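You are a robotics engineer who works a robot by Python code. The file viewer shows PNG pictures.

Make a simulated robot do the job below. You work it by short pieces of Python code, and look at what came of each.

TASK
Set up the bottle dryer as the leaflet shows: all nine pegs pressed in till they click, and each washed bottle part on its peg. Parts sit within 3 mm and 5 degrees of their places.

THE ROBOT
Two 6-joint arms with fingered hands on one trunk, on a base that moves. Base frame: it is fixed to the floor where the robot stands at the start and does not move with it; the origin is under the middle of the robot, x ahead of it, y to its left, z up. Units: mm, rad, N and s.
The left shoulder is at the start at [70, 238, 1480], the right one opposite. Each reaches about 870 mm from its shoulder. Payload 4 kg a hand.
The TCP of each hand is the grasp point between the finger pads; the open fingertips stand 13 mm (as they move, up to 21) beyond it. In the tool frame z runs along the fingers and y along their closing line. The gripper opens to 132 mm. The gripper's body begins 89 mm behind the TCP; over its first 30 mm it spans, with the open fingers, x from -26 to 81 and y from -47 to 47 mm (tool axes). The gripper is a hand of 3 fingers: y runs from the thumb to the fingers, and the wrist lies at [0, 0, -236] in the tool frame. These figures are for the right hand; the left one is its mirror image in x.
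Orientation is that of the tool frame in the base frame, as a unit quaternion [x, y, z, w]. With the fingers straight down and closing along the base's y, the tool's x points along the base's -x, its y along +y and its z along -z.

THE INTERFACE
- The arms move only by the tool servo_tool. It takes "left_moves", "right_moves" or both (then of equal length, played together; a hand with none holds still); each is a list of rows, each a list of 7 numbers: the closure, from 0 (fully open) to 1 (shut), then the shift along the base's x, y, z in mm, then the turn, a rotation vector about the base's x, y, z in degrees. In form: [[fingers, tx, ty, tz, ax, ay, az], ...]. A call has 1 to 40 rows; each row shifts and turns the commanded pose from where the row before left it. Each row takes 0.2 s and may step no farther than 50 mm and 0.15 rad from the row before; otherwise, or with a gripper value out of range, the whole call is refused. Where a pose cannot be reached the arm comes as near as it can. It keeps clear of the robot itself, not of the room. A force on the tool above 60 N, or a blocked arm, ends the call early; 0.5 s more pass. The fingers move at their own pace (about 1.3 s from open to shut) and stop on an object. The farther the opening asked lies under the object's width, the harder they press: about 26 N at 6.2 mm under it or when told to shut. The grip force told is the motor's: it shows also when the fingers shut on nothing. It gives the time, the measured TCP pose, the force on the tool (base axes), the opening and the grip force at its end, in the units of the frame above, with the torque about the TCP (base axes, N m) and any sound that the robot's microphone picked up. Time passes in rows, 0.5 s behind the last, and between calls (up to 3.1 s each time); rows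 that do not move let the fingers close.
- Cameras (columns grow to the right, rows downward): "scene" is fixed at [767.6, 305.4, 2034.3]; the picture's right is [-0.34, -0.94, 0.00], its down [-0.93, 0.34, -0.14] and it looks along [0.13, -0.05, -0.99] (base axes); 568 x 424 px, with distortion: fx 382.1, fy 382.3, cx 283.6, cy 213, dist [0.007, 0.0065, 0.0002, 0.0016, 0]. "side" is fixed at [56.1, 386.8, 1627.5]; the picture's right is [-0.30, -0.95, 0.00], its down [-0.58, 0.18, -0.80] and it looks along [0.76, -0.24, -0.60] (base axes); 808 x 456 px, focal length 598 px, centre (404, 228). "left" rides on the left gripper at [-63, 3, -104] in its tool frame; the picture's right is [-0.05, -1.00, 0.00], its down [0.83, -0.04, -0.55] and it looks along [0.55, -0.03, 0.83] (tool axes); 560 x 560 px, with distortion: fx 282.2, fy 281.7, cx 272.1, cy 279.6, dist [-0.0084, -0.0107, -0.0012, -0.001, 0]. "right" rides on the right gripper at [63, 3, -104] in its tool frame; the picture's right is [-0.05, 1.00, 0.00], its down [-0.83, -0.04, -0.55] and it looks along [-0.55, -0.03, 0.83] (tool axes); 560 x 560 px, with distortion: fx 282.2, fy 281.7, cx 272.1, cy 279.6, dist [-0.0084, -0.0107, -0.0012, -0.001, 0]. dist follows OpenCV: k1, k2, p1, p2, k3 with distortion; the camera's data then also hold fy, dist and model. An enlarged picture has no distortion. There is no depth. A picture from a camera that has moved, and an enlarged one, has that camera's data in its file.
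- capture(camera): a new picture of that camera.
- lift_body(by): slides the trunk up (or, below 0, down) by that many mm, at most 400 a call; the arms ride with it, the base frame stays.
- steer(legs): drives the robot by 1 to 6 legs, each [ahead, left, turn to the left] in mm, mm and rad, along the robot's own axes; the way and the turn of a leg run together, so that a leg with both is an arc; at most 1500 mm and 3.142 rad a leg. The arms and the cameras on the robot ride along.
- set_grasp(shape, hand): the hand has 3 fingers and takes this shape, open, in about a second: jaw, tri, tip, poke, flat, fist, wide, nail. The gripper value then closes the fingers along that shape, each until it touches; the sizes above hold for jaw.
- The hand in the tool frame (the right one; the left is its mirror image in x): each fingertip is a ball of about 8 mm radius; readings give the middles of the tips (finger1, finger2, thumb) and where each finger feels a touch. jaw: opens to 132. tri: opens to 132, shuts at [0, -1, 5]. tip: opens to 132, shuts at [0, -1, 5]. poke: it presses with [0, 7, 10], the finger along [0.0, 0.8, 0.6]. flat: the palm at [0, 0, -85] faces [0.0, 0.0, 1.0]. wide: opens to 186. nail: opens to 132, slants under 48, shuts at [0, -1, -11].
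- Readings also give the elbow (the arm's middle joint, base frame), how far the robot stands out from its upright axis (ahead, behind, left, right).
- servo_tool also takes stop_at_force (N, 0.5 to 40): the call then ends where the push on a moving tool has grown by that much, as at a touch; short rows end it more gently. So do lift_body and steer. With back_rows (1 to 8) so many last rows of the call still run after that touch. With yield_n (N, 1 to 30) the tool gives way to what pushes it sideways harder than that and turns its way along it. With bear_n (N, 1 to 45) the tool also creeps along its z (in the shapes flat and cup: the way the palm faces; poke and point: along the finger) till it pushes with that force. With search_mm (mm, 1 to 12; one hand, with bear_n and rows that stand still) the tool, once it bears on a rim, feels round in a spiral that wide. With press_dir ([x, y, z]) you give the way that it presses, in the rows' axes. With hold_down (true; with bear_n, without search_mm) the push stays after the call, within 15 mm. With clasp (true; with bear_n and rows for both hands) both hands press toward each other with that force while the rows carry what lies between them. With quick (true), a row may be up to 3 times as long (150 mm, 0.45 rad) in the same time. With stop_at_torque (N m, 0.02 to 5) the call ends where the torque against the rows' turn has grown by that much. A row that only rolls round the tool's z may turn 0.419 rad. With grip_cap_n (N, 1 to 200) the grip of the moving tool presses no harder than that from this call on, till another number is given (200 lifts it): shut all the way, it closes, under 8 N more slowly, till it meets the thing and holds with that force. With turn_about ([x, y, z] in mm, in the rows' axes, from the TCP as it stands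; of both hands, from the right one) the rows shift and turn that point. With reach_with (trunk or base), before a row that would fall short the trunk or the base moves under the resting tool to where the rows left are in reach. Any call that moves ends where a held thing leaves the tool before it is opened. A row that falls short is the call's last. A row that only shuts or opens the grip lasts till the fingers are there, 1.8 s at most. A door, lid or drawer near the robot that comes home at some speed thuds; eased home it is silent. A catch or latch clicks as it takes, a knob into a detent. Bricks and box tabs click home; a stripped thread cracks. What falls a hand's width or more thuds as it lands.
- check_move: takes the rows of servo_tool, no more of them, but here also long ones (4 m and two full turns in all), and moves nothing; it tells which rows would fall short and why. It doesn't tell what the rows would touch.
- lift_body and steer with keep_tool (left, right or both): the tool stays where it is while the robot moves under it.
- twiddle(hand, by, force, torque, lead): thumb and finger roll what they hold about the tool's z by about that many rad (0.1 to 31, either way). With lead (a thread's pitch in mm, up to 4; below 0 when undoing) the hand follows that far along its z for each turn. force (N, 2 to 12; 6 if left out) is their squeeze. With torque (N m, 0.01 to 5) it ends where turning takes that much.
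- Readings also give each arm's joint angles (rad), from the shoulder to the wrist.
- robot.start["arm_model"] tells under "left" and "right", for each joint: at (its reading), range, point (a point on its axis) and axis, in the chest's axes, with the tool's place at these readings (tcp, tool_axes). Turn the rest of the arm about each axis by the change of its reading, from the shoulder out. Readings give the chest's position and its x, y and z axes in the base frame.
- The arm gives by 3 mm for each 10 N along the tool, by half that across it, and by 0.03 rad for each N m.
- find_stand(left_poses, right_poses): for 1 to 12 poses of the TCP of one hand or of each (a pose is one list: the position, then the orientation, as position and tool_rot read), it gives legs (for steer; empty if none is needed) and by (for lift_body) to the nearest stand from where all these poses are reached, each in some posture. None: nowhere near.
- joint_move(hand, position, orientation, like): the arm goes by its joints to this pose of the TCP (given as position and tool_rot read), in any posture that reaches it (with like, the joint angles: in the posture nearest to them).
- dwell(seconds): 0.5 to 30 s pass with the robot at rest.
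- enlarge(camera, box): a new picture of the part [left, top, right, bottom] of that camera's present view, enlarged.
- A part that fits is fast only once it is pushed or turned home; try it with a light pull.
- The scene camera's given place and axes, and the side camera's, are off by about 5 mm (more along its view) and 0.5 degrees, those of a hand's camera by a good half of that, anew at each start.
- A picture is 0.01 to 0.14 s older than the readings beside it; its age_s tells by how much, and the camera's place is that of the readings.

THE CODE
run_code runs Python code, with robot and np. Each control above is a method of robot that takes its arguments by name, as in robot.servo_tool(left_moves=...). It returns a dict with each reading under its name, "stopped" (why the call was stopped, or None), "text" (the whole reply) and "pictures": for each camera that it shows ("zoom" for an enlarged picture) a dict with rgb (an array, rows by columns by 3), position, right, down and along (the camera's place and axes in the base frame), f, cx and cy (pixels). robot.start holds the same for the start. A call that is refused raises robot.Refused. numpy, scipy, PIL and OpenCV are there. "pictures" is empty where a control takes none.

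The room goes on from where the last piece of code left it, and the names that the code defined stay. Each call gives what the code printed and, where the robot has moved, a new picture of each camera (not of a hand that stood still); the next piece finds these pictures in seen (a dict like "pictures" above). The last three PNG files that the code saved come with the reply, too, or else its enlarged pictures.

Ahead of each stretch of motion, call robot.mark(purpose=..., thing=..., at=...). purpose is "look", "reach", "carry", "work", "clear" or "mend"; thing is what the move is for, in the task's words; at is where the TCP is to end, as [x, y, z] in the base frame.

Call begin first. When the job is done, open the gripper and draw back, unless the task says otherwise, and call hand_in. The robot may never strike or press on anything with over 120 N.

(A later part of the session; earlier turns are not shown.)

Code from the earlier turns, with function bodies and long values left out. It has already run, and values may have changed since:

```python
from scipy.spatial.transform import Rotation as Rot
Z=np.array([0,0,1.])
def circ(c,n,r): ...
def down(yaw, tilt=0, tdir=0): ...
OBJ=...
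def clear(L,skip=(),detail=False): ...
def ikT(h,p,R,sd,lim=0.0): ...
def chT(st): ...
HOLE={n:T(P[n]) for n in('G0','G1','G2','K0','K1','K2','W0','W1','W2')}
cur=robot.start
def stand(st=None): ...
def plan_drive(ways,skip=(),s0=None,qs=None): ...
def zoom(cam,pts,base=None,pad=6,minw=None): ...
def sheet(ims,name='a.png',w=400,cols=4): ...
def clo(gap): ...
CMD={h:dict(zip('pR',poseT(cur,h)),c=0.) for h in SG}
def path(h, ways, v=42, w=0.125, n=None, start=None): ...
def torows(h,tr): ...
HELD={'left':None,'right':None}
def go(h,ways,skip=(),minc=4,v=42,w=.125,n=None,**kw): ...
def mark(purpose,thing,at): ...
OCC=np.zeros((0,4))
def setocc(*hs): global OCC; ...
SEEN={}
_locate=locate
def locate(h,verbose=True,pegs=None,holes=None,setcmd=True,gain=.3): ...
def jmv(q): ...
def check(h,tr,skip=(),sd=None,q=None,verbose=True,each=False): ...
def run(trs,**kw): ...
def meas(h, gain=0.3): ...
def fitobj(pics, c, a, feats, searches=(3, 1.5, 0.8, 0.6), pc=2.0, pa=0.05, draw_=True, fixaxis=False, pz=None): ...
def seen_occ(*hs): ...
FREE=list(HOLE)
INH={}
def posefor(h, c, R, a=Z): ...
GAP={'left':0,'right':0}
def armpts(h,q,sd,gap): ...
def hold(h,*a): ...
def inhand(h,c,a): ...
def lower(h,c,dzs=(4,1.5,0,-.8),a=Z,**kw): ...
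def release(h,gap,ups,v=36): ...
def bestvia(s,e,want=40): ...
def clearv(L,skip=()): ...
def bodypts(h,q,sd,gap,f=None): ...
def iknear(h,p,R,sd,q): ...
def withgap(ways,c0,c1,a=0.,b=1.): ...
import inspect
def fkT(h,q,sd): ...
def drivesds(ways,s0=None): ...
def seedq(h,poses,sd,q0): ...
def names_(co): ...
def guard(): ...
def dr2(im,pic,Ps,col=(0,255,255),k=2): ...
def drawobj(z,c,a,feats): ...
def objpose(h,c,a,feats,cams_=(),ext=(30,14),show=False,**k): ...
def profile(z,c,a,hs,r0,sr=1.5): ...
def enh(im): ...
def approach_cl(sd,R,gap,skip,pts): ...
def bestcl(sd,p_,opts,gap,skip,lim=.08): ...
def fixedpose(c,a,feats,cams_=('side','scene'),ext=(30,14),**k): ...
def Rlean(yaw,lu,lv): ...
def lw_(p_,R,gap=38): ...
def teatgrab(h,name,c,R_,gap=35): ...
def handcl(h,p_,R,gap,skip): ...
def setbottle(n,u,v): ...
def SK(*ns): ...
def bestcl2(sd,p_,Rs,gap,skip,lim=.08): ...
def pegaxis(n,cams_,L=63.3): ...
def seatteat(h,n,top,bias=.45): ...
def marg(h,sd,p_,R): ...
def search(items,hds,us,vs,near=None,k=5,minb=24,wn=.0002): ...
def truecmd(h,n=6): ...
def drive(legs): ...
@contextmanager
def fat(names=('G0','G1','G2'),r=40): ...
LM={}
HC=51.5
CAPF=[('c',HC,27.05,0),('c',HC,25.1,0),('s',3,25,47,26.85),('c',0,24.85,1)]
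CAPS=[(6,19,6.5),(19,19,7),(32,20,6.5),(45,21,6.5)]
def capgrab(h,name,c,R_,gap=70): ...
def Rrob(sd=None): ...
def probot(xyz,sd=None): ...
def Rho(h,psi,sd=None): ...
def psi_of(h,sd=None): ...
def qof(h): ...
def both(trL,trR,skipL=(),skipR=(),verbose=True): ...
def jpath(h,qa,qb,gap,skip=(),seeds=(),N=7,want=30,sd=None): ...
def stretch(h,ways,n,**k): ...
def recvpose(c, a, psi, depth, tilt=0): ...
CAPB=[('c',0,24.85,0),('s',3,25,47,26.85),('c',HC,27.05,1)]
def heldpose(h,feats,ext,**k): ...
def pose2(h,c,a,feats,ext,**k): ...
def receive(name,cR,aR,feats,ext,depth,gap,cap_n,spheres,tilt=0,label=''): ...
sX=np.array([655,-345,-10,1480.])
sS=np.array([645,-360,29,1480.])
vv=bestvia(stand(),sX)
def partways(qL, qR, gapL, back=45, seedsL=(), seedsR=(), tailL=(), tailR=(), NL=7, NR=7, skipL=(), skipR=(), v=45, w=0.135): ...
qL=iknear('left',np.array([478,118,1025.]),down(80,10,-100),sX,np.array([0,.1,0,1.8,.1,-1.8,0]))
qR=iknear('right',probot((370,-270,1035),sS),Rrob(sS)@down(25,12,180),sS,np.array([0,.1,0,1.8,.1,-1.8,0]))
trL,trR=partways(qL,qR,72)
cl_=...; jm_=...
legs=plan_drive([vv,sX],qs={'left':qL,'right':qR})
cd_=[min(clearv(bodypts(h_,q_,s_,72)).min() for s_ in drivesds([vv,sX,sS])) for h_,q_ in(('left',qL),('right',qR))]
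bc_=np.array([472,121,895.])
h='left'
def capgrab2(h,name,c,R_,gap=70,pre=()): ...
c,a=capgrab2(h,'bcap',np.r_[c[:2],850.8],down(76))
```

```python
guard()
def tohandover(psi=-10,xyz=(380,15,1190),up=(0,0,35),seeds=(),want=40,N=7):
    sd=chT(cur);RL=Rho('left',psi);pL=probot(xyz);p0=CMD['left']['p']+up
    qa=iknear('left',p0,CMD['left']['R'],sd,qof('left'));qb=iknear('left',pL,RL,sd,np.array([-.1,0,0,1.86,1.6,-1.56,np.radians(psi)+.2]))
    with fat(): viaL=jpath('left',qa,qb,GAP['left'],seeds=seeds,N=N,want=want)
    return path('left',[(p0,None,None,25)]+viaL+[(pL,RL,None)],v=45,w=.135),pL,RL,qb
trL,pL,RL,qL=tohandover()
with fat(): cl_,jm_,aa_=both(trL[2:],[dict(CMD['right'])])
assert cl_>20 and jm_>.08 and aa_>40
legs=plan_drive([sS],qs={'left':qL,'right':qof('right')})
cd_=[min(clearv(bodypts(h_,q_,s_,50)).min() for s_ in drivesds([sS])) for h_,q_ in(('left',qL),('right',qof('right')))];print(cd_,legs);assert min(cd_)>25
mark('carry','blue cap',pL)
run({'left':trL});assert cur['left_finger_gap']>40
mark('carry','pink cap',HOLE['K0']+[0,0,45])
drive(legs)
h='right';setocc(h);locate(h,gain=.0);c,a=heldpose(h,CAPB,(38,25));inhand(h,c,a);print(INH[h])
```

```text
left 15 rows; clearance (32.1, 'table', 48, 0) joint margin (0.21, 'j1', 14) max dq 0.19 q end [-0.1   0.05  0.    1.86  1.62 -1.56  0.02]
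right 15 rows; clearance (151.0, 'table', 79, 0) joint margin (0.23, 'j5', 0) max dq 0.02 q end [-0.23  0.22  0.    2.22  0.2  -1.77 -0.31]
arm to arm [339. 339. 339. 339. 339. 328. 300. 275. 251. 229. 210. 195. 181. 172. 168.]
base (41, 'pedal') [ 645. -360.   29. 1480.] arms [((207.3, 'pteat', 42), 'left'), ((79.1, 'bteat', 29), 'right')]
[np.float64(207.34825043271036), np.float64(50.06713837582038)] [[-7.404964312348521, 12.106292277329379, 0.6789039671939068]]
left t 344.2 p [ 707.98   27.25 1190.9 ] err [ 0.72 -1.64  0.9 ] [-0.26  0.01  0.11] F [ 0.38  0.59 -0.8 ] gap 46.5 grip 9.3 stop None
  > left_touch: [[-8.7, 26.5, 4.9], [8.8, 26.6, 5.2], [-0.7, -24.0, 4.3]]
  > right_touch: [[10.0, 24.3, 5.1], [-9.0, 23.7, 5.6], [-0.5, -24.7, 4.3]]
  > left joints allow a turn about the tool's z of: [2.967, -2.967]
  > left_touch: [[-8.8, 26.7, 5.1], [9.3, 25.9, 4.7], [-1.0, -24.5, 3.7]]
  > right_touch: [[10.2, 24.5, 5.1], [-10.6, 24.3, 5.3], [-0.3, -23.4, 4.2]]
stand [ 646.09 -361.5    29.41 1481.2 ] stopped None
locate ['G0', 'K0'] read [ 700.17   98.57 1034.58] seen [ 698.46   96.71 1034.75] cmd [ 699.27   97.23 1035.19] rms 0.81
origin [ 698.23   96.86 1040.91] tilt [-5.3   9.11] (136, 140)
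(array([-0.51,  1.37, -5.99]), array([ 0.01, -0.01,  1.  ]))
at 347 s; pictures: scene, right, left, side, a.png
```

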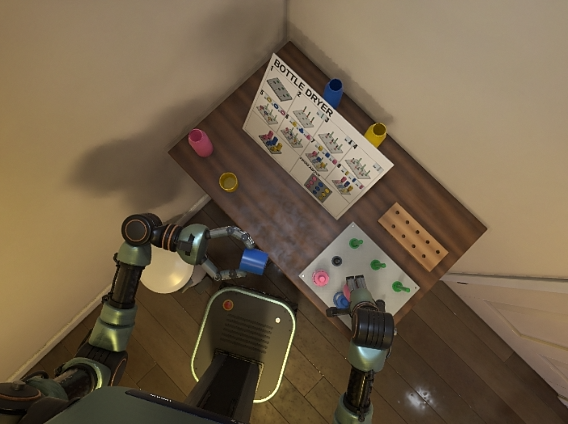

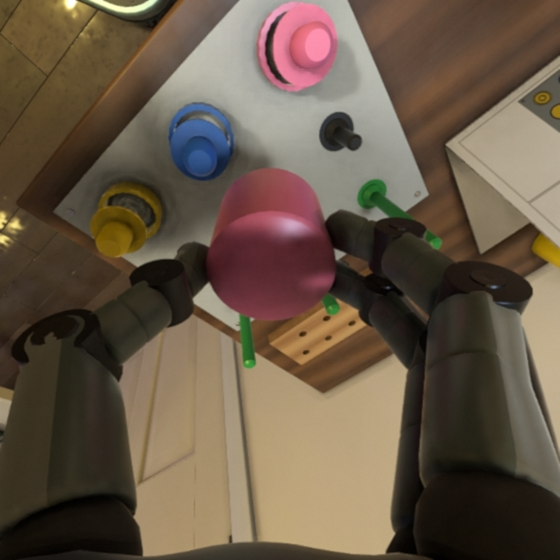

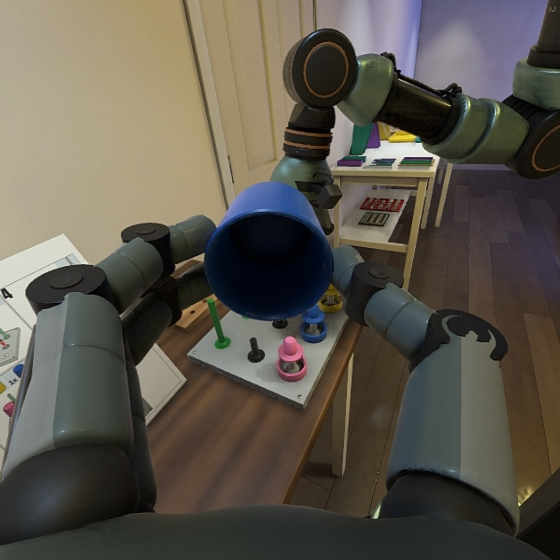

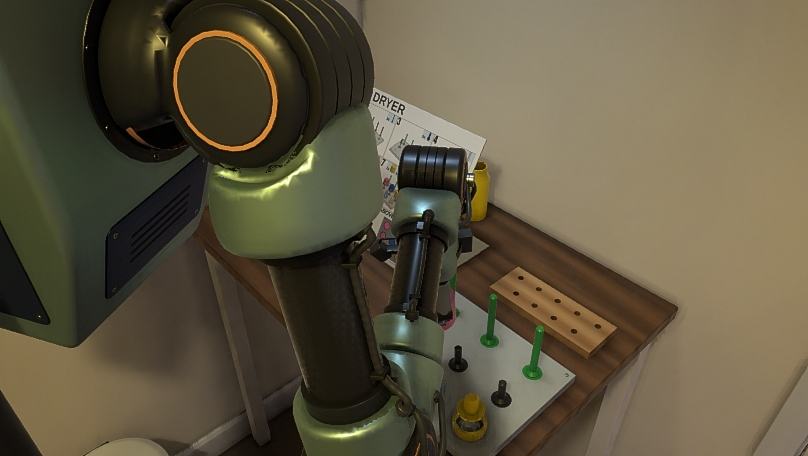

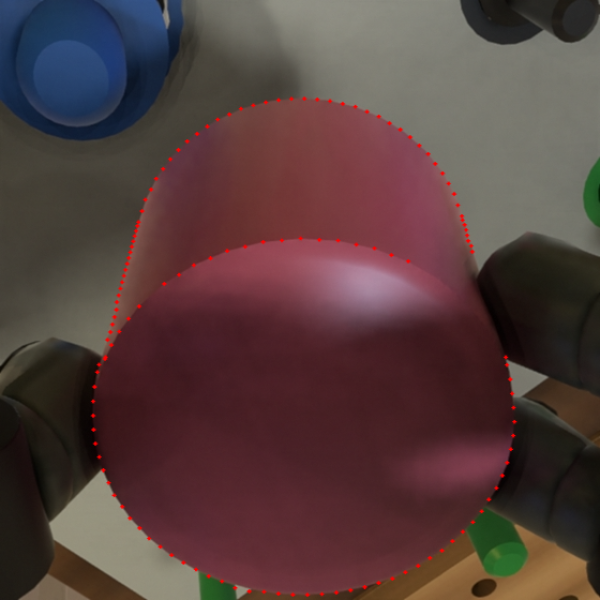

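```python
guard()
src=inspect.getsource(_locate).replace("def locate(","def _locate(").replace("    for n in (PEGPOS if pegs is None else pegs):","""    for n,(cc,rr) in LM.items():
        z=zoom(h,circ(cc,Z,rr+5),b)
        if z is None: continue
        f=fitcirc(z,cc,rr,search=(4,1.2))
        if f is None or f[2]<.45 or abs(f[1]-rr)>.4: continue
        d=f[0]-z['position'];a1,a2,_=basis(d);rs+=[(n,cc,a1,z['position']),(n,cc,a2,z['position'])]
    for n in (PEGPOS if pegs is None else pegs):""")
exec(src);guard()
setocc(h);locate(h,gain=.3)
def overcap(n,yaw,tilt=(0,0)):
    h='right';K_=np.r_[HOLE[n][:2],869+HC]
    p1,R1=posefor(h,K_+[0,0,8],down(yaw,*tilt),-Z);return K_,p1,R1
K_,p1,R1=overcap('K0',137)
p0=CMD[h]['p'];ways=[((p0+p1)/2*[1,1,0]+[0,0,1022],Rot.from_matrix([CMD[h]['R'],R1]).mean().as_matrix(),None),(np.r_[p1[:2]+[2,-1],982],R1,None),(np.r_[p1[:2],955],R1,None,28),(p1,R1,None,22)]
tr=path(h,ways,v=36);cl_,jm_=check(h,tr,('K0',),each=True)
print(robot.check_move(right_moves=torows(h,tr))['text'][:200])
```

```text
locate ['G0', 'K0', 'bteat', 'pteat', 'yteat'] read [ 700.17   98.57 1034.58] seen [ 698.24   96.87 1035.85] cmd [ 699.27   97.23 1035.19] rms 0.94
0 [ 682.  106. 1032.] [-0.15  0.12  0.    2.15  0.11 -1.83 -0.35] (47.1, 'bteat', 119)
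1 [ 657.  120. 1021.] [-0.04  0.02  0.    2.01  0.02 -1.87 -0.36] (43.1, 'pteat', 109)
2 [629. 135. 997.] [ 0.08 -0.05  0.    1.81 -0.05 -1.85 -0.33] (27.2, 'pteat', 120)
3 [620. 140. 968.] [ 0.1  -0.06  0.    1.69 -0.06 -1.77 -0.32] (25.5, 'pteat', 120)
4 [620. 140. 942.] [ 0.09 -0.05  0.    1.61 -0.06 -1.69 -0.31] (25.8, 'pring', 120)
5 [620. 140. 927.] [ 0.09 -0.05  0.    1.57 -0.06 -1.64 -0.31] (14.5, 'table', 90)
6 [620. 140. 922.] [ 0.09 -0.05  0.    1.55 -0.06 -1.63 -0.31] (9.6, 'table', 90)
right 7 rows; clearance (9.6, 'table', 90, 6) joint margin (0.1, 'j1', 3) max dq 0.21 q end [ 0.09 -0.05  0.    1.55 -0.06 -1.63 -0.31]
every row is in reach
right fingertips at the last pose, as now bent (base frame): [[753.0, 151.0, 917.0], [745.0, 129.0, 917.0], [691.0, 159.0, 917.0]]
at 347 s; pictures: scene, side, 1936_zoom.png, 1937_zoom.png, 1938_zoom.png
```

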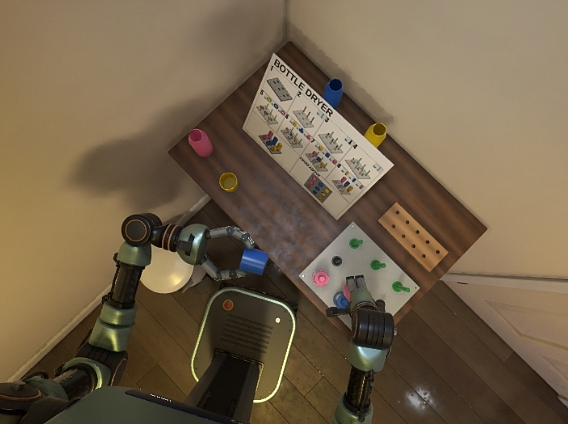

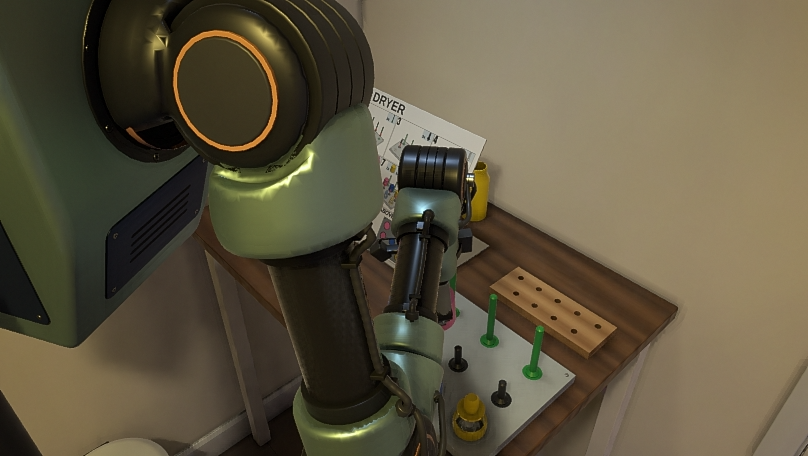

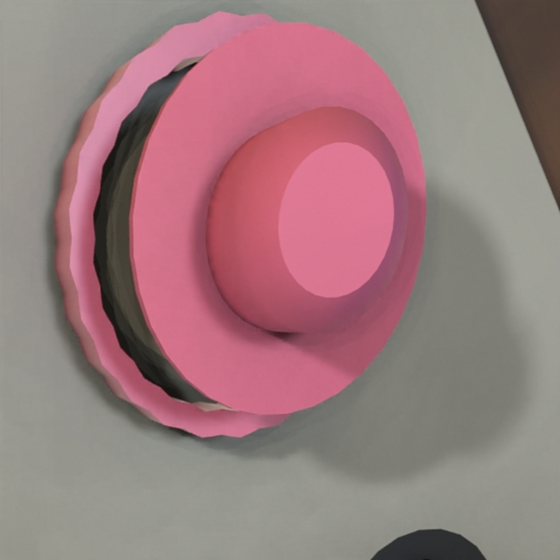

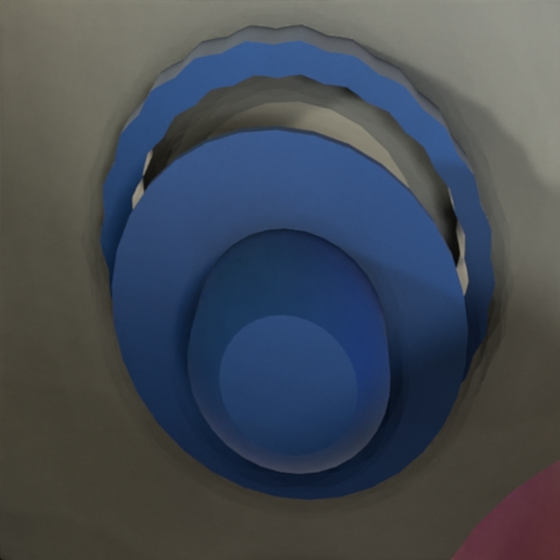

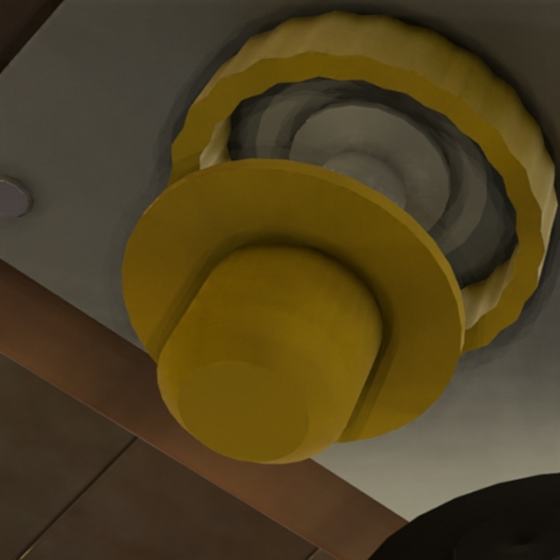

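```python
guard()
def locate2(h,gain=.3,rad=27,length=HC):
    global OCC
    setocc(h)
    if HELD[h] is not None:
        ct,at=INH[h];OCC=np.vstack([OCC]+[np.r_[CMD[h]['p']+CMD[h]['R']@(ct+at*t_),rad+3] for t_ in np.linspace(8,length-8,6)])
    r=locate(h,gain=gain);setocc();return r
run({h:tr})
locate2(h,.4);c,a=heldpose(h,CAPB,(38,25));inhand(h,c,a);print(INH[h],'rim - hole',c+HC*a-np.r_[K_[:2],869])
```

```text
right t 348.5 p [621.01 139.63 921.5 ] err [ 1.28 -0.36 -0.99] [-0.02  0.01 -0.12] F [-0.08 -0.41 -0.2 ] gap 43.5 grip 10.2 stop None
  > left_touch: [[-9.7, 26.2, 4.7], [8.9, 26.1, 4.8], [-0.7, -24.9, 3.6]]
  > right_touch: [[10.7, 24.4, 5.5], [-9.9, 24.1, 6.0], [-0.3, -24.4, 4.2]]
  > right joints allow a turn about the tool's z of: [3.316, -2.618]
locate ['G1', 'G2', 'pteat'] read [620.85 139.41 922.82] seen [618.65 138.99 922.73] cmd [619.73 139.99 922.49] rms 0.71
origin [618.17 140.29 928.5 ] tilt [ 0.05 -0.02] (139, 142)
(array([-0.68,  1.3 , -5.75]), array([ 0.01, -0.01,  1.  ])) rim - hole [-0.88 -0.94  8.  ]
at 349 s; pictures: scene, right, side, a.png
```

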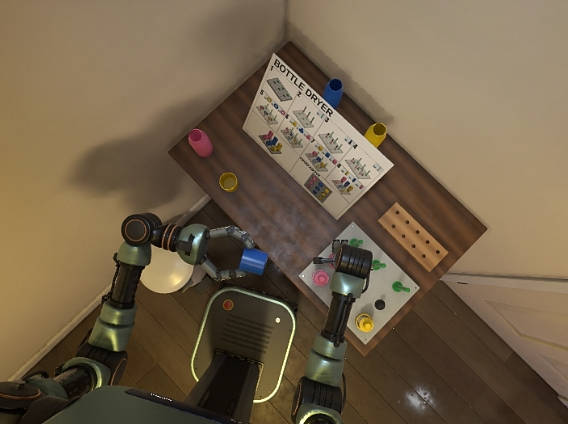

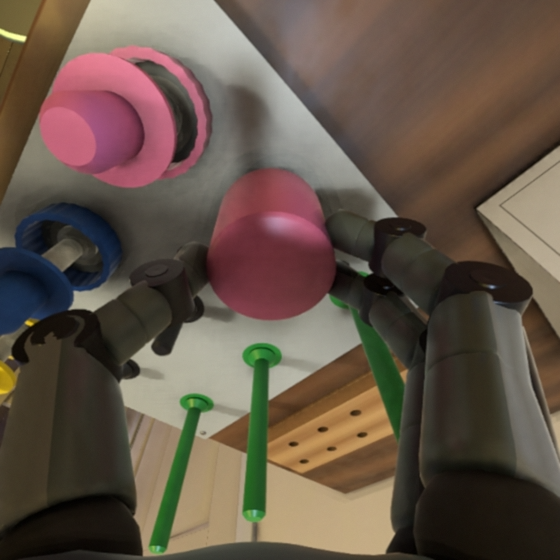

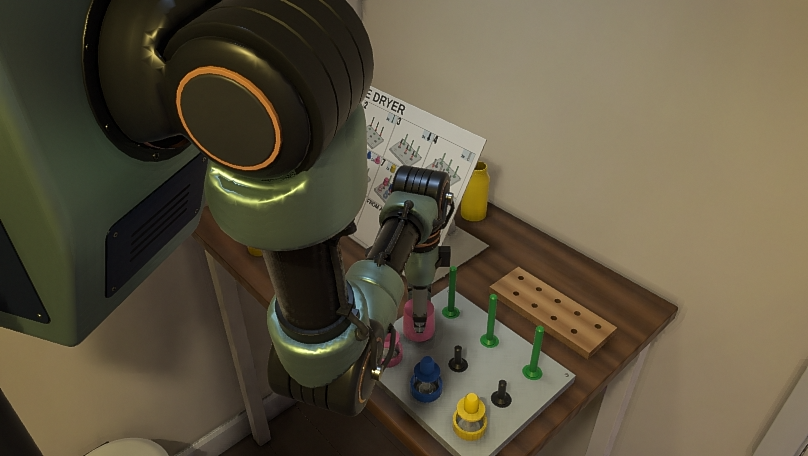

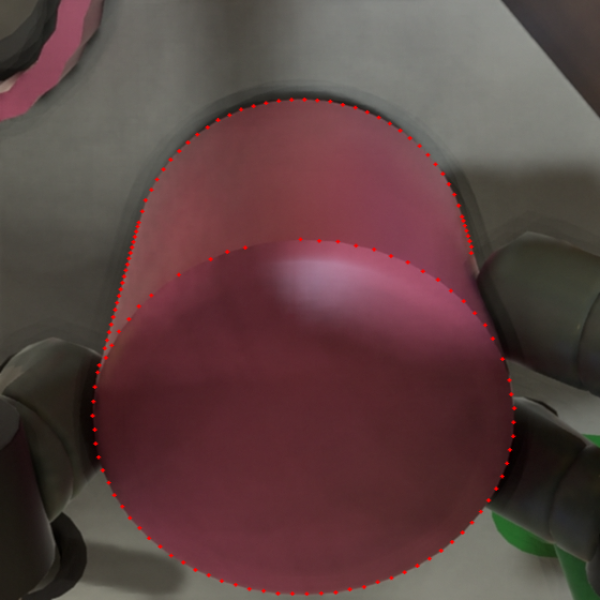

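```python
guard()
def setdown(K_,feats,ext,length,rad,cams_=('side',)):
    h='right';lower(h,K_,dzs=(4,1.5,0,-1,-1.8),a=-Z,stop_at_force=3)
    locate2(h,0,rad,length);c,a=heldpose(h,feats,ext);print('mouth - hole',c+length*a-np.r_[K_[:2],869],'end',c[:2]-K_[:2]);z1=objpose.zs[0]['ov']
    seen_occ(h);zs=[zoom(x_,np.vstack([circ(c,a,rad+4),circ(c+length*a,a,rad+4)]),pad=6) for x_ in cams_]
    c2,a2=fitobj(zs,np.r_[c[:2],869+length],-Z,feats,pa=.003,pz=.3);setocc();print('fixed cams',c2-K_,fitobj.q);sheet([z1]+[z['ov'] for z in zs],w=500)
    return c,a
c,a=setdown(K_,CAPB,(38,25),HC,27)
```

```text
right t 349.7 p [620.68 141.55 914.5 ] err [1.11 1.64 1.57] [ 0.03  0.08 -0.1 ] F [-0.31  0.03  0.  ] gap 43.5 grip 9.9 stop None
  > left_touch: [[-8.5, 25.7, 4.4], [8.9, 26.1, 5.1], [-1.2, -25.2, 4.3]]
  > right_touch: [[9.6, 25.2, 5.2], [-10.3, 23.7, 5.8], [-0.1, -24.1, 4.5]]
  > right joints allow a turn about the tool's z of: [3.316, -2.618]
locate ['G1', 'G2', 'pteat'] read [619.43 141.27 913.  ] seen [619.55 139.67 913.  ] cmd [619.57 139.91 912.93] rms 0.46
origin [619.1  141.02 918.69] tilt [-0.17  0.17] (127, 144)
mouth - hole [-0.14 -0.04 -1.81] end [ 0.01 -0.19]
fixed cams [-0.74 -0.19  0.  ] (101, 133)
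at 350 s; pictures: scene, right, side, a.png
```

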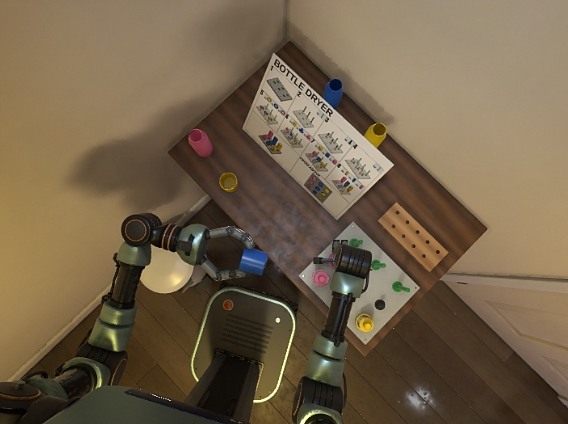

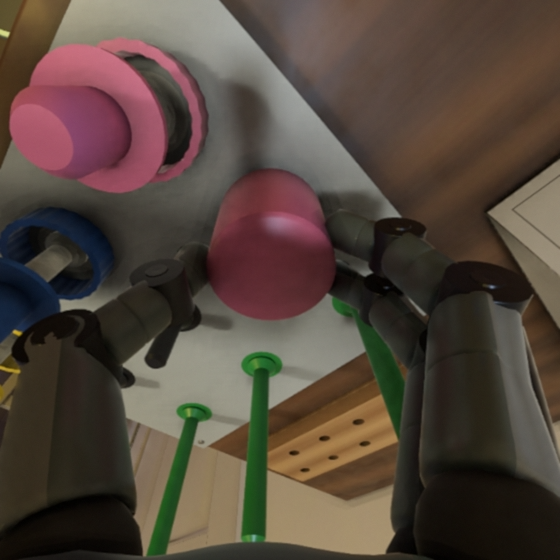

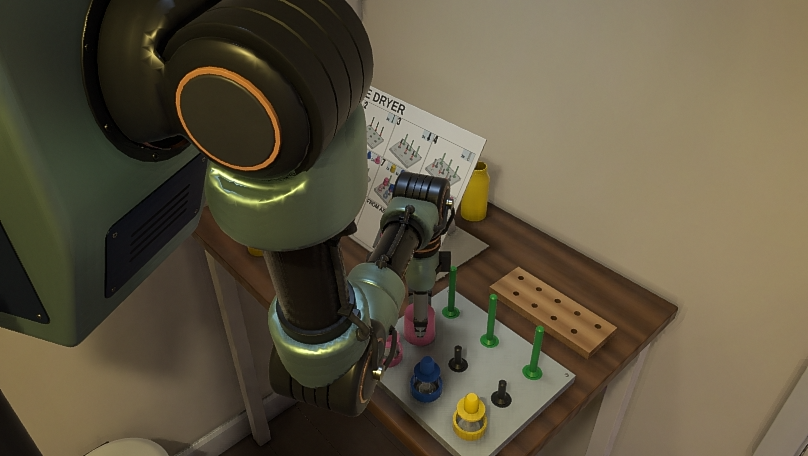

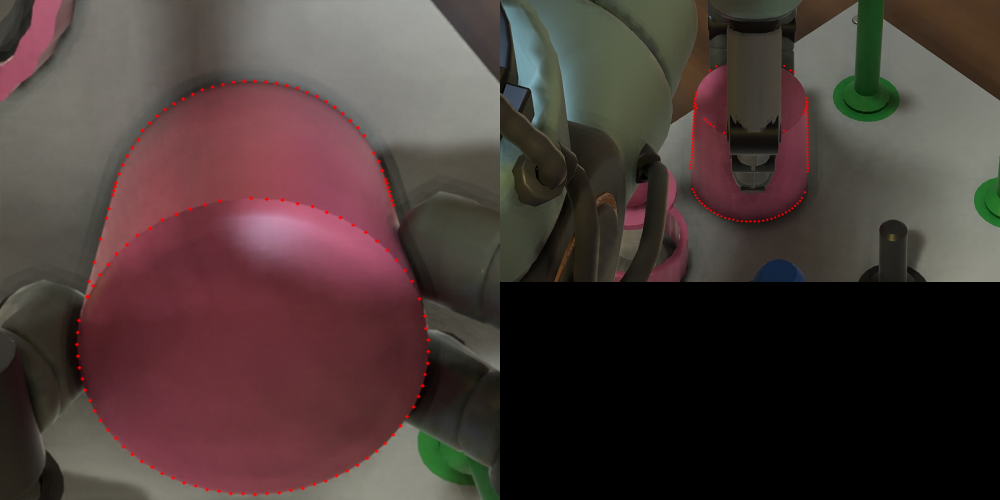

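```python
guard()
def torecv(name,hole,rtop,psi,depth,gap,tilt=0,stand_off=48,rel=62,up=42,dz=-1.,seeds=(),N=7,skip=()):
    # right hand lets go of the placed part and goes to face the part in the left hand
    h='right';sd=chT(cur);s0=dict(CMD[h]);s0['p']=s0['p']+[0,0,dz];CM=CMD[h];CMD[h]=s0
    HELD[h]=None;OBJ[name]=(*HOLE[hole][:2],rtop[0],869+rtop[1])
    if hole in FREE: FREE.remove(hole)
    ct,at=INH['left'];l=CMD['left'];cH=l['p']+l['R']@ct;aH=l['R']@at
    pR,RR=recvpose(cH,aH,psi,depth,tilt);pR0=pR-stand_off*aH;pu=s0['p']+[0,0,up]
    qa=iknear(h,pu,s0['R'],sd,qof(h));qb=iknear(h,pR0,RR,sd,np.array([-.1,.3,0,1.83,1.9,-1.5,.15-np.radians(psi)]))
    with fat(r=14): via=jpath(h,qa,qb,rel,(),seeds,N=N,want=32)
    tr=[s0]+release(h,rel,[(pu,None,None,26)]+withgap(via+[(pR0,RR,None)],clo(rel),clo(gap)),v=45);CMD[h]=CM
    r=both([dict(l)],tr,(),(name,hole)+tuple(skip));print('own part',min(clear(L,[k for k in OBJ if k!=name],9 and 0) for L in check.Ls[5:]))
    return tr,r,pR
tr,r_,pR=torecv('pcap','K0',(27,HC),60,12,68)
print([s_['p'].round() for s_ in tr])
assert r_[0]>10 and r_[1]>.05 and r_[2]>20
mark('clear','pink cap',tr[6]['p']);mark('reach','blue cap',pR)
run({'right':tr})
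def look2(featsL,featsR,ext):
    meas('left',gain=0);meas('right',gain=0);ct,at=INH['left']
    cL,aL=pose2('left',SEEN['left'][0]+SEEN['left'][1]@ct,SEEN['left'][1]@at,featsL,ext);zl=pose2.z;inhand('left',cL,aL);print(INH['left'])
    cR,aR=pose2('right',cL,aL,featsR,ext,searches=(6,4,2.5,1.5,.8,.6),pc=5);sheet([zl['ov'],pose2.z['ov']],'b.png',w=500)
    print('in right tool frame',(cR-SEEN['right'][0])@SEEN['right'][1],aR@SEEN['right'][1]);return cR,aR
cR,aR=look2(CAPF,CAPB,(30,HC))
c,a=fixedpose(K_,-Z,CAPB,('side','scene'),ext=(38,25),pz=1.5);print(c-K_)
```

```text
left 23 rows; clearance (219.3, 'lwall', 54, 0) joint margin (0.21, 'j1', 0) max dq 0.01 q end [-0.11  0.05  0.    1.87  1.62 -1.55  0.02]
right 23 rows; clearance (21.5, 'pteat', 25, 2) joint margin (0.11, 'j1', 5) max dq 0.19 q end [-0.12  0.26  0.    1.84  1.84 -1.49 -0.91]
arm to arm [151. 151. 151. 151. 149. 148. 151. 140. 133. 128. 126. 127. 129. 122. 104.  85.  68.  54.  43.  36.  33.  32.  33.]
own part 14.93045862031638
[array([620., 140., 912.]), array([620., 140., 912.]), array([620., 140., 912.]), array([620., 140., 912.]), array([620., 140., 925.]), array([620., 140., 945.]), array([618., 138., 963.]), array([609., 128., 977.]), array([601., 120., 991.]), array([ 594.,  111., 1005.]), array([ 587.,  103., 1020.]), array([ 580.,   94., 1035.]), array([ 573.,   85., 1050.]), array([ 566.,   76., 1066.]), array([ 560.,   67., 1082.]), array([ 553.,   58., 1097.]), array([ 547.,   49., 1113.]), array([ 540.,   40., 1129.]), array([ 535.,   32., 1145.]), array([ 529.,   23., 1161.]), array([ 524.,   14., 1176.]), array([ 520.,    9., 1186.]), array([ 519.,    7., 1190.])]
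right t 355.4 p [ 522.85    8.47 1188.6 ] err [ 3.87  1.74 -1.02] [-0.02  0.26 -0.4 ] F [ 0.29 -0.8   0.  ] gap 67.3 grip 0.1 stop None
  > left_touch: [[-8.7, 26.6, 5.2], [8.9, 26.2, 5.0], [-0.9, -25.1, 3.5]]
  > right joints allow a turn about the tool's z of: [3.84, -2.094]
left sees origin [ 480.87  -12.38 1188.84] axis [-0.87 -0.49  0.03] (169, 213)
(array([ 0.27,  0.43, 43.64]), array([-0.03,  0.01, -1.  ]))
right sees origin [ 482.88   -9.61 1190.21] axis [-0.88 -0.48  0.03] (127, 136)
in right tool frame [-1.69  2.24 42.11] [0.01 0.01 1.  ]
origin [619.32 140.51 919.72] tilt [0.05 0.08] (197, 214)
[ 0.22 -0.7  -0.78]
at 355 s; pictures: scene, right, side, b.png, a.png
```

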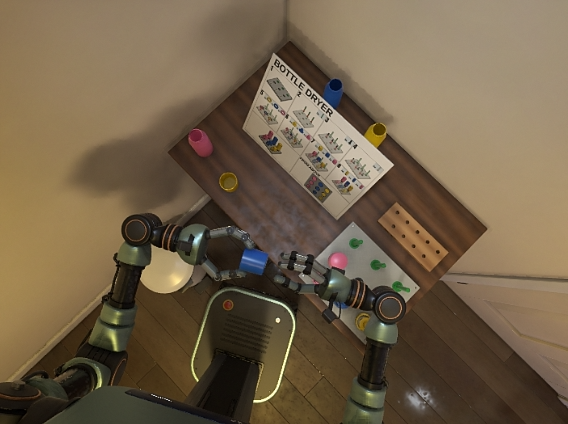

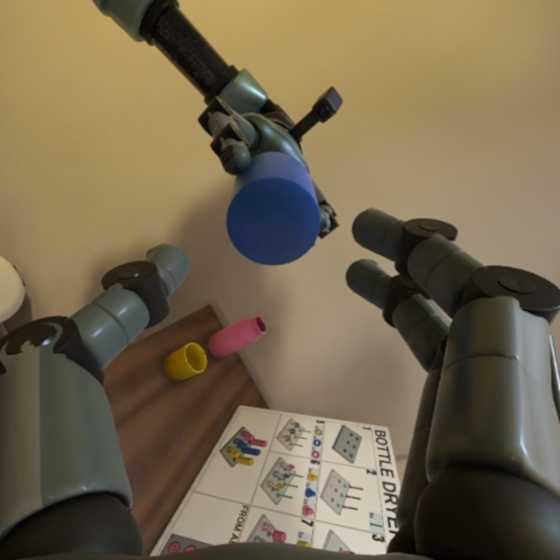

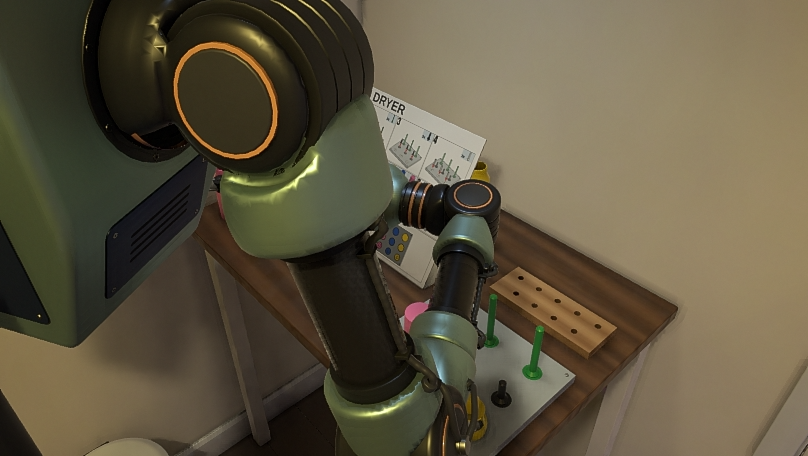

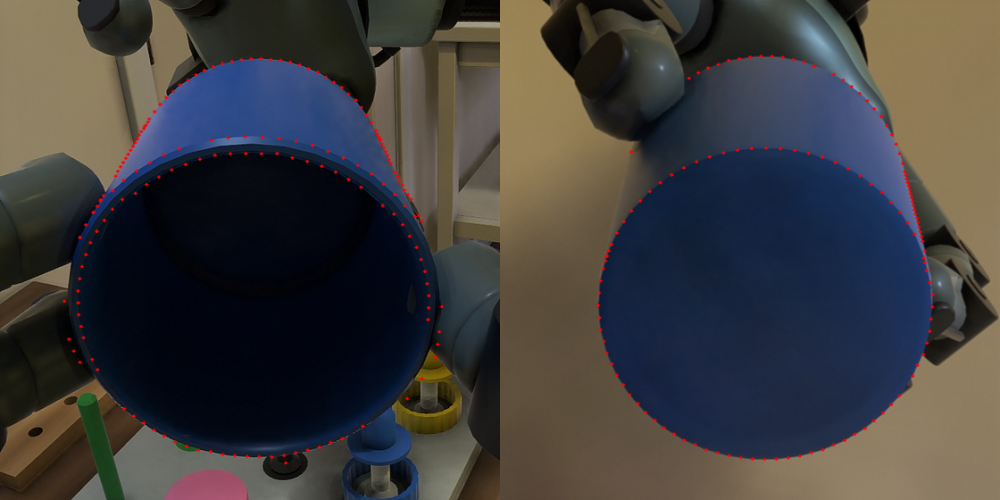

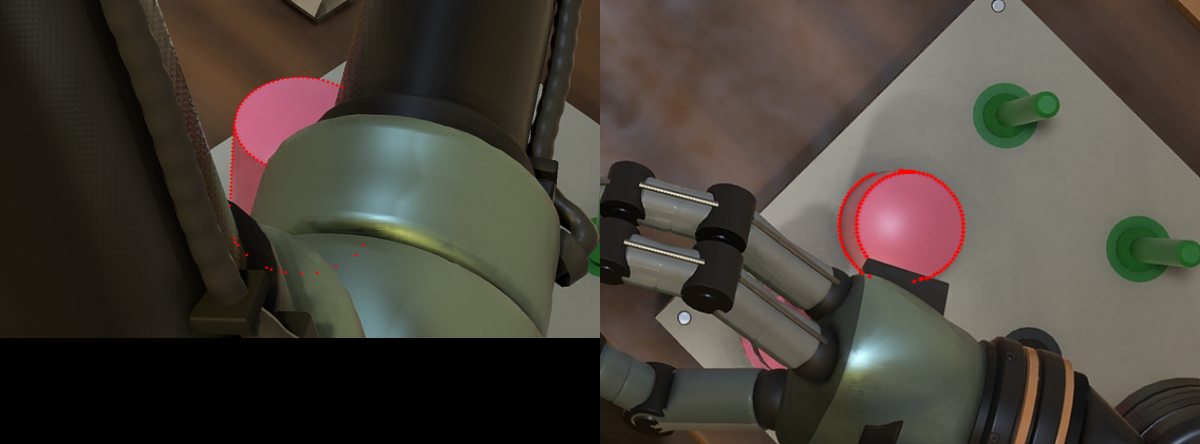

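```python
guard()
LM['pcap']=(c.copy(),24.85)
r_=receive('bcap',cR,aR,CAPB,(30,HC),12.5,66,10,CAPS,label='blue cap')
sd=chT(cur);HL=HELD['left'];HELD['left']=None
yc=np.array([218.5,73,895.])
for yaw in(80,100,120,140):
    for lean in((0,0),(0,-8)):
        R=Rlean(yaw,*lean);print(yaw,lean,[(lambda b:(round(b[0]),b[2].round(2) if b[2] is not None else 0))(bestcl2(sd,yc+[0,0,dz],[R],72,('ycap',),.03)) for dz in(0,36)])
HELD['left']=HL
for yaw in(130,140,215,225,235):
    K_,p1,R1=overcap('K1',yaw);b=bestcl2(sd,p1,[R1],62,('K1',)) if 0 else None
    qs=[q for q in ikT('right',p1-[0,0,8],R1,sd) if q[5]<0];print(yaw,[(q.round(2),clear(armpts('right',q,sd,62),('K1',),2)) for q in qs])
```

```text
right t 356.9 p [ 474.98  -15.62 1189.7 ] err [ 1.03 -0.5  -1.12] [-0.22 -0.09 -0.18] F [ 0.01 -0.22  0.1 ] gap 66.2 grip 0.1 stop None
  > left_touch: [[-9.1, 25.1, 4.9], [9.5, 25.4, 4.8], [-0.8, -26.6, 3.5]]
  > right joints allow a turn about the tool's z of: [3.84, -2.094]
right sees origin [ 483.72   -9.55 1187.82] axis [-0.87 -0.5   0.02] (132, 135)
ball plane centre in tool [-0.35 -0.5   2.68] axis [ 0.01 -0.01  1.  ]
right t 358.7 p [ 475.37  -15.03 1190.  ] err [1.28 0.39 0.29] [-0.22 -0.09 -0.18] F [-0.06  0.58 -0.9 ] gap 44.2 grip 10.6 stop None
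  > left_touch: [[-8.5, 24.4, 4.4], [8.7, 25.5, 5.4], [-0.9, -25.7, 4.4]]
  > right_touch: [[10.2, 25.7, 4.6], [-8.9, 23.6, 4.6], [1.4, -24.9, 3.5]]
  > right joints allow a turn about the tool's z of: [3.84, -2.094]
[[12.1, 30.7, 4.7], [-12.1, 28.2, 4.4], [0.5, -30.6, 4.0]] left F [ 0.86 -0.29  0.1 ] left gap 45.5
right sees origin [ 485.26   -9.53 1189.66] axis [-0.87 -0.49  0.01] (127, 136)
(array([  0.69,   1.55, -10.05]), array([ 0.  , -0.02,  1.  ]))
80 (0, 0) [(-99, 0), (-99, 0)]
80 (0, -8) [(-99, 0), (-99, 0)]
100 (0, 0) [(-99, 0), (-99, 0)]
100 (0, -8) [(-99, 0), (-99, 0)]
120 (0, 0) [(-99, 0), (-99, 0)]
120 (0, -8) [(-99, 0), (-99, 0)]
140 (0, 0) [(-99, 0), (-99, 0)]
140 (0, -8) [(-99, 0), (-99, 0)]
130 [(array([-0.05,  0.2 ,  0.  ,  1.66,  0.2 , -1.58, -0.17]), [(15.9, 'bteat', 25), (19.3, 'G1', 13)])]
140 [(array([-0.05,  0.2 ,  0.  ,  1.66,  0.21, -1.58, -0.34]), [(16.7, 'pcap', 6), (24.8, 'bteat', 25)])]
215 [(array([-0.03,  0.21,  0.  ,  1.63,  0.23, -1.6 , -1.66]), [(12.9, 'pcap', 16), (18.0, 'bteat', 5)])]
225 [(array([-0.03,  0.21,  0.  ,  1.63,  0.23, -1.6 , -1.83]), [(9.7, 'bteat', 5), (18.4, 'pcap', 17)])]
235 [(array([-0.02,  0.21,  0.  ,  1.63,  0.23, -1.61, -2.01]), [(2.0, 'bteat', 5), (16.0, 'bring', 9)])]
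at 359 s; pictures: scene, right, side, a.png
```

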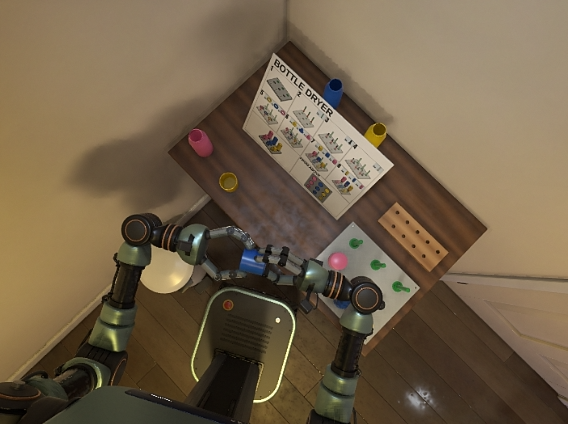

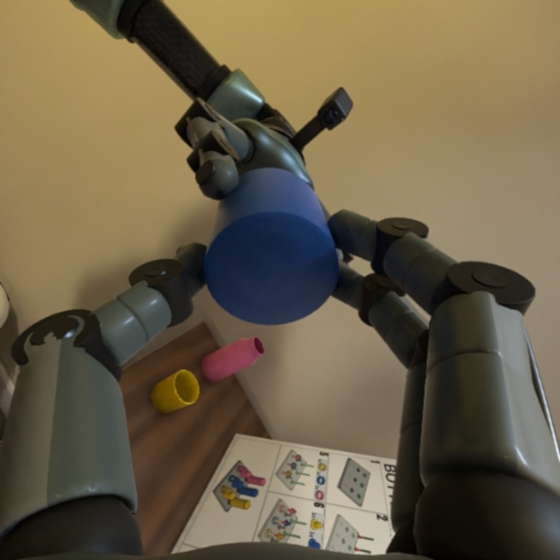

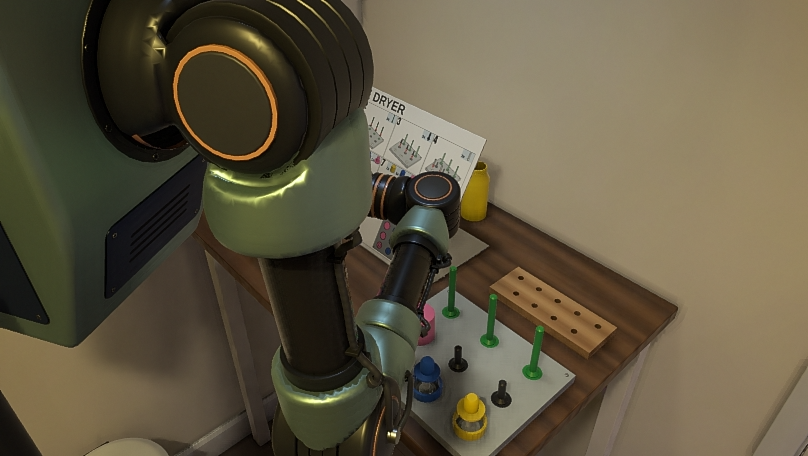

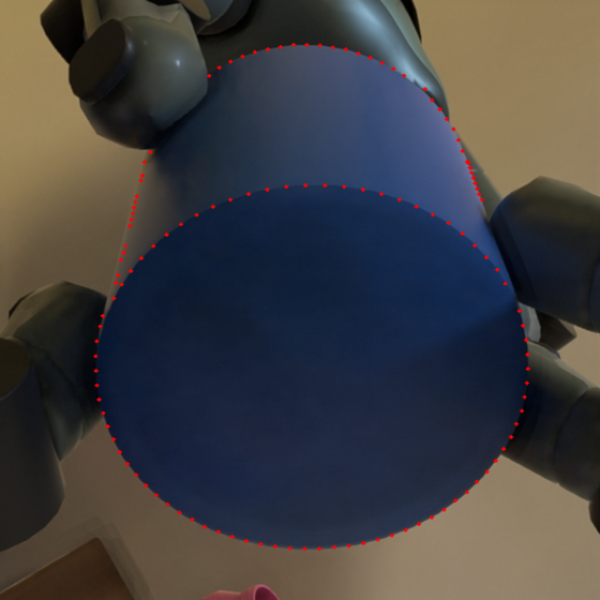

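```python
guard()
def bestq(h,sd,p_,R,gap,skip,lim=.0):
    qs=[q for q in ikT(h,np.array(p_,float),R,sd,lim) if q[5]<0]
    if not qs: return None
    q=max(qs,key=lambda q:jmv(q).min());return q
HELD['left']=None
for yaw in(95,110,125):
    for t_,td in((0,0),(6,-75),(10,-75),(10,-100)):
        R=down(yaw,t_,td);o_=[]
        for dz in(0,36):
            q=bestq('left',sd,yc-R[:,2]*dz,R,72,());o_.append(None if q is None else (q.round(2),round(jmv(q).min(),2),clear(armpts('left',q,sd,72),('ycap',),1)))
        print(yaw,t_,td,o_)
HELD['left']=HL
```

```text
95 0 0 [(array([ 0.7 , -0.13,  0.  ,  0.54, -0.1 , -1.25, -0.31]), np.float64(0.14), [(85.5, 'pbottle_n', 42)]), (array([ 0.63, -0.14,  0.  ,  0.8 , -0.11, -1.43, -0.33]), np.float64(0.11), [(90.2, 'pbottle', 6)])]
95 6 -75 [(array([ 0.55, -0.13,  0.  ,  0.8 , -0.09, -1.25, -0.34]), np.float64(0.1), [(88.9, 'pbottle', 3)]), (array([ 0.5 , -0.14,  0.  ,  1.01, -0.1 , -1.4 , -0.35]), np.float64(0.07), [(90.7, 'pbottle', 6)])]
95 10 -75 [(array([ 0.48, -0.12,  0.  ,  0.91, -0.08, -1.22, -0.36]), np.float64(0.08), [(89.1, 'pbottle', 3)]), (array([ 0.42, -0.13,  0.  ,  1.11, -0.09, -1.36, -0.37]), np.float64(0.06), [(91.1, 'pbottle', 7)])]
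95 10 -100 [(array([ 0.51, -0.09,  0.  ,  0.87,  0.02, -1.24, -0.39]), np.float64(0.12), [(85.3, 'pbottle', 2)]), (array([ 0.45, -0.09,  0.  ,  1.07,  0.02, -1.38, -0.39]), np.float64(0.11), [(86.9, 'pbottle', 6)])]
110 0 0 [(array([ 0.7 , -0.13,  0.  ,  0.54, -0.1 , -1.25, -0.05]), np.float64(0.14), [(74.4, 'pbottle', 3)]), (array([ 0.63, -0.14,  0.  ,  0.8 , -0.11, -1.43, -0.07]), np.float64(0.11), [(76.7, 'pbottle', 5)])]
110 6 -75 [(array([ 0.55, -0.13,  0.  ,  0.8 , -0.09, -1.25, -0.08]), np.float64(0.1), [(74.6, 'pbottle', 3)]), (array([ 0.5 , -0.14,  0.  ,  1.01, -0.1 , -1.4 , -0.09]), np.float64(0.07), [(77.6, 'pbottle', 6)])]
110 10 -75 [(array([ 0.48, -0.12,  0.  ,  0.91, -0.08, -1.22, -0.09]), np.float64(0.08), [(75.0, 'pbottle', 3)]), (array([ 0.42, -0.13,  0.  ,  1.11, -0.09, -1.36, -0.11]), np.float64(0.06), [(78.4, 'pbottle', 6)])]
110 10 -100 [(array([ 0.51, -0.09,  0.  ,  0.87,  0.02, -1.24, -0.13]), np.float64(0.12), [(71.2, 'pbottle', 3)]), (array([ 0.45, -0.09,  0.  ,  1.07,  0.02, -1.38, -0.13]), np.float64(0.11), [(73.8, 'pbottle', 5)])]
125 0 0 [(array([ 0.7 , -0.13,  0.  ,  0.54, -0.1 , -1.25,  0.21]), np.float64(0.14), [(61.5, 'pbottle', 3)]), (array([ 0.63, -0.14,  0.  ,  0.8 , -0.11, -1.43,  0.2 ]), np.float64(0.11), [(64.7, 'pbottle', 5)])]
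125 6 -75 [(array([ 0.55, -0.13,  0.  ,  0.8 , -0.09, -1.25,  0.18]), np.float64(0.1), [(62.1, 'pbottle', 3)]), (array([ 0.5 , -0.14,  0.  ,  1.01, -0.1 , -1.4 ,  0.17]), np.float64(0.07), [(66.3, 'pbottle', 6)])]
125 10 -75 [(array([ 0.48, -0.12,  0.  ,  0.91, -0.08, -1.22,  0.17]), np.float64(0.08), [(62.6, 'pbottle', 3)]), (array([ 0.42, -0.13,  0.  ,  1.11, -0.09, -1.36,  0.15]), np.float64(0.06), [(67.3, 'pbottle', 6)])]
125 10 -100 [(array([ 0.51, -0.09,  0.  ,  0.87,  0.02, -1.24,  0.13]), np.float64(0.12), [(58.9, 'pbottle', 3)]), (array([ 0.45, -0.09,  0.  ,  1.07,  0.02, -1.38,  0.13]), np.float64(0.11), [(62.3, 'pbottle', 5)])]
at 359 s; pictures: none, as the robot has not moved
```

```python
guard()
def captail(n,yaw):
    K_,p1,R1=overcap(n,yaw);pre=np.r_[p1[:2],p1[2]+72]
    qR=bestq('right',chT(cur),pre,R1,0,());return K_,qR,[(p1+[0,0,36],R1,None,28),(p1,R1,None,22)]
K_,qR,tailR=captail('K1',136)
Ryc=down(105);qL=bestq('left',sd,yc+[0,0,62],Ryc,0,())
print(qL,qR)
trL,trR=partways(qL,qR,72,tailL=[(yc+[0,0,34],Ryc,None,28)],skipR=('K1',))
cl_,jm_,aa_=both(trL,trR,(),('K1',));check('right',trR[4:],('K1',),each=True,verbose=False)
print(robot.check_move(left_moves=torows('left',trL+[trL[-1]]*(len(trR)-len(trL))),right_moves=torows('right',trR+[trR[-1]]*(len(trL)-len(trR))))['text'][:200])
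```

```text
[ 0.6  -0.14  0.    0.92 -0.12 -1.53 -0.16] [-0.04  0.26  0.    1.89  0.27 -1.82 -0.21]
left 21 rows; clearance (19.1, 'ycap', 29, 20) joint margin (0.09, 'j1', 18) max dq 0.18 q end [ 0.63 -0.14  0.    0.79 -0.11 -1.42 -0.15]
right 21 rows; clearance (28.5, 'bteat', 119, 17) joint margin (0.19, 'j5', 16) max dq 0.16 q end [-0.04  0.26  0.    1.89  0.27 -1.82 -0.21]
arm to arm [ -1.   2.   6.   6.  31.  58.  81. 107. 135. 166. 198. 232. 267. 302. 328. 334. 338. 339. 339. 339. 339.]
0 [ 483.  -11. 1182.] [-0.1   0.11  0.    1.86  1.64 -1.54 -0.83] (195.0, 'G1', 43)
1 [ 497.   -2. 1170.] [-0.1   0.17  0.    1.89  1.6  -1.54 -0.75] (197.2, 'pteat', 23)
2 [ 514.    9. 1155.] [-0.09  0.24  0.    1.91  1.55 -1.54 -0.66] (183.6, 'pteat', 23)
3 [ 530.   21. 1139.] [-0.09  0.29  0.    1.93  1.48 -1.55 -0.57] (172.1, 'pteat', 23)
4 [ 547.   33. 1123.] [-0.08  0.34  0.    1.94  1.41 -1.57 -0.49] (161.5, 'pteat', 25)
5 [ 564.   46. 1108.] [-0.07  0.37  0.    1.96  1.32 -1.6  -0.42] (138.3, 'pteat', 116)
6 [ 582.   58. 1092.] [-0.06  0.39  0.    1.97  1.23 -1.63 -0.36] (113.1, 'pteat', 116)
7 [ 600.   70. 1077.] [-0.06  0.4   0.    1.97  1.12 -1.67 -0.31] (92.2, 'pteat', 116)
8 [ 618.   82. 1061.] [-0.05  0.4   0.    1.97  1.   -1.71 -0.27] (75.8, 'pteat', 116)
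9 [ 637.   95. 1046.] [-0.05  0.38  0.    1.97  0.87 -1.75 -0.23] (62.0, 'pteat', 116)
10 [ 656.  107. 1031.] [-0.04  0.36  0.    1.96  0.73 -1.79 -0.22] (55.7, 'pteat', 119)
11 [ 675.  119. 1017.] [-0.04  0.33  0.    1.94  0.58 -1.81 -0.21] (41.4, 'bteat', 118)
12 [ 694.  130. 1003.] [-0.04  0.3   0.    1.92  0.42 -1.82 -0.21] (30.6, 'bteat', 119)
13 [706. 138. 994.] [-0.04  0.27  0.    1.9   0.32 -1.82 -0.21] (28.5, 'bteat', 119)
14 [710. 141. 990.] [-0.04  0.26  0.    1.89  0.27 -1.82 -0.21] (29.5, 'bteat', 120)
every row is in reach
left fingertips at the last pose, as now bent (base frame): [[1068.0, 347.0, 924.0], [1086.0, 362.0, 924.0], [1037.0, 403.0, 924.0]]
right fingertips at the last pose, as now ben
at 359 s; pictures: scene, side
```

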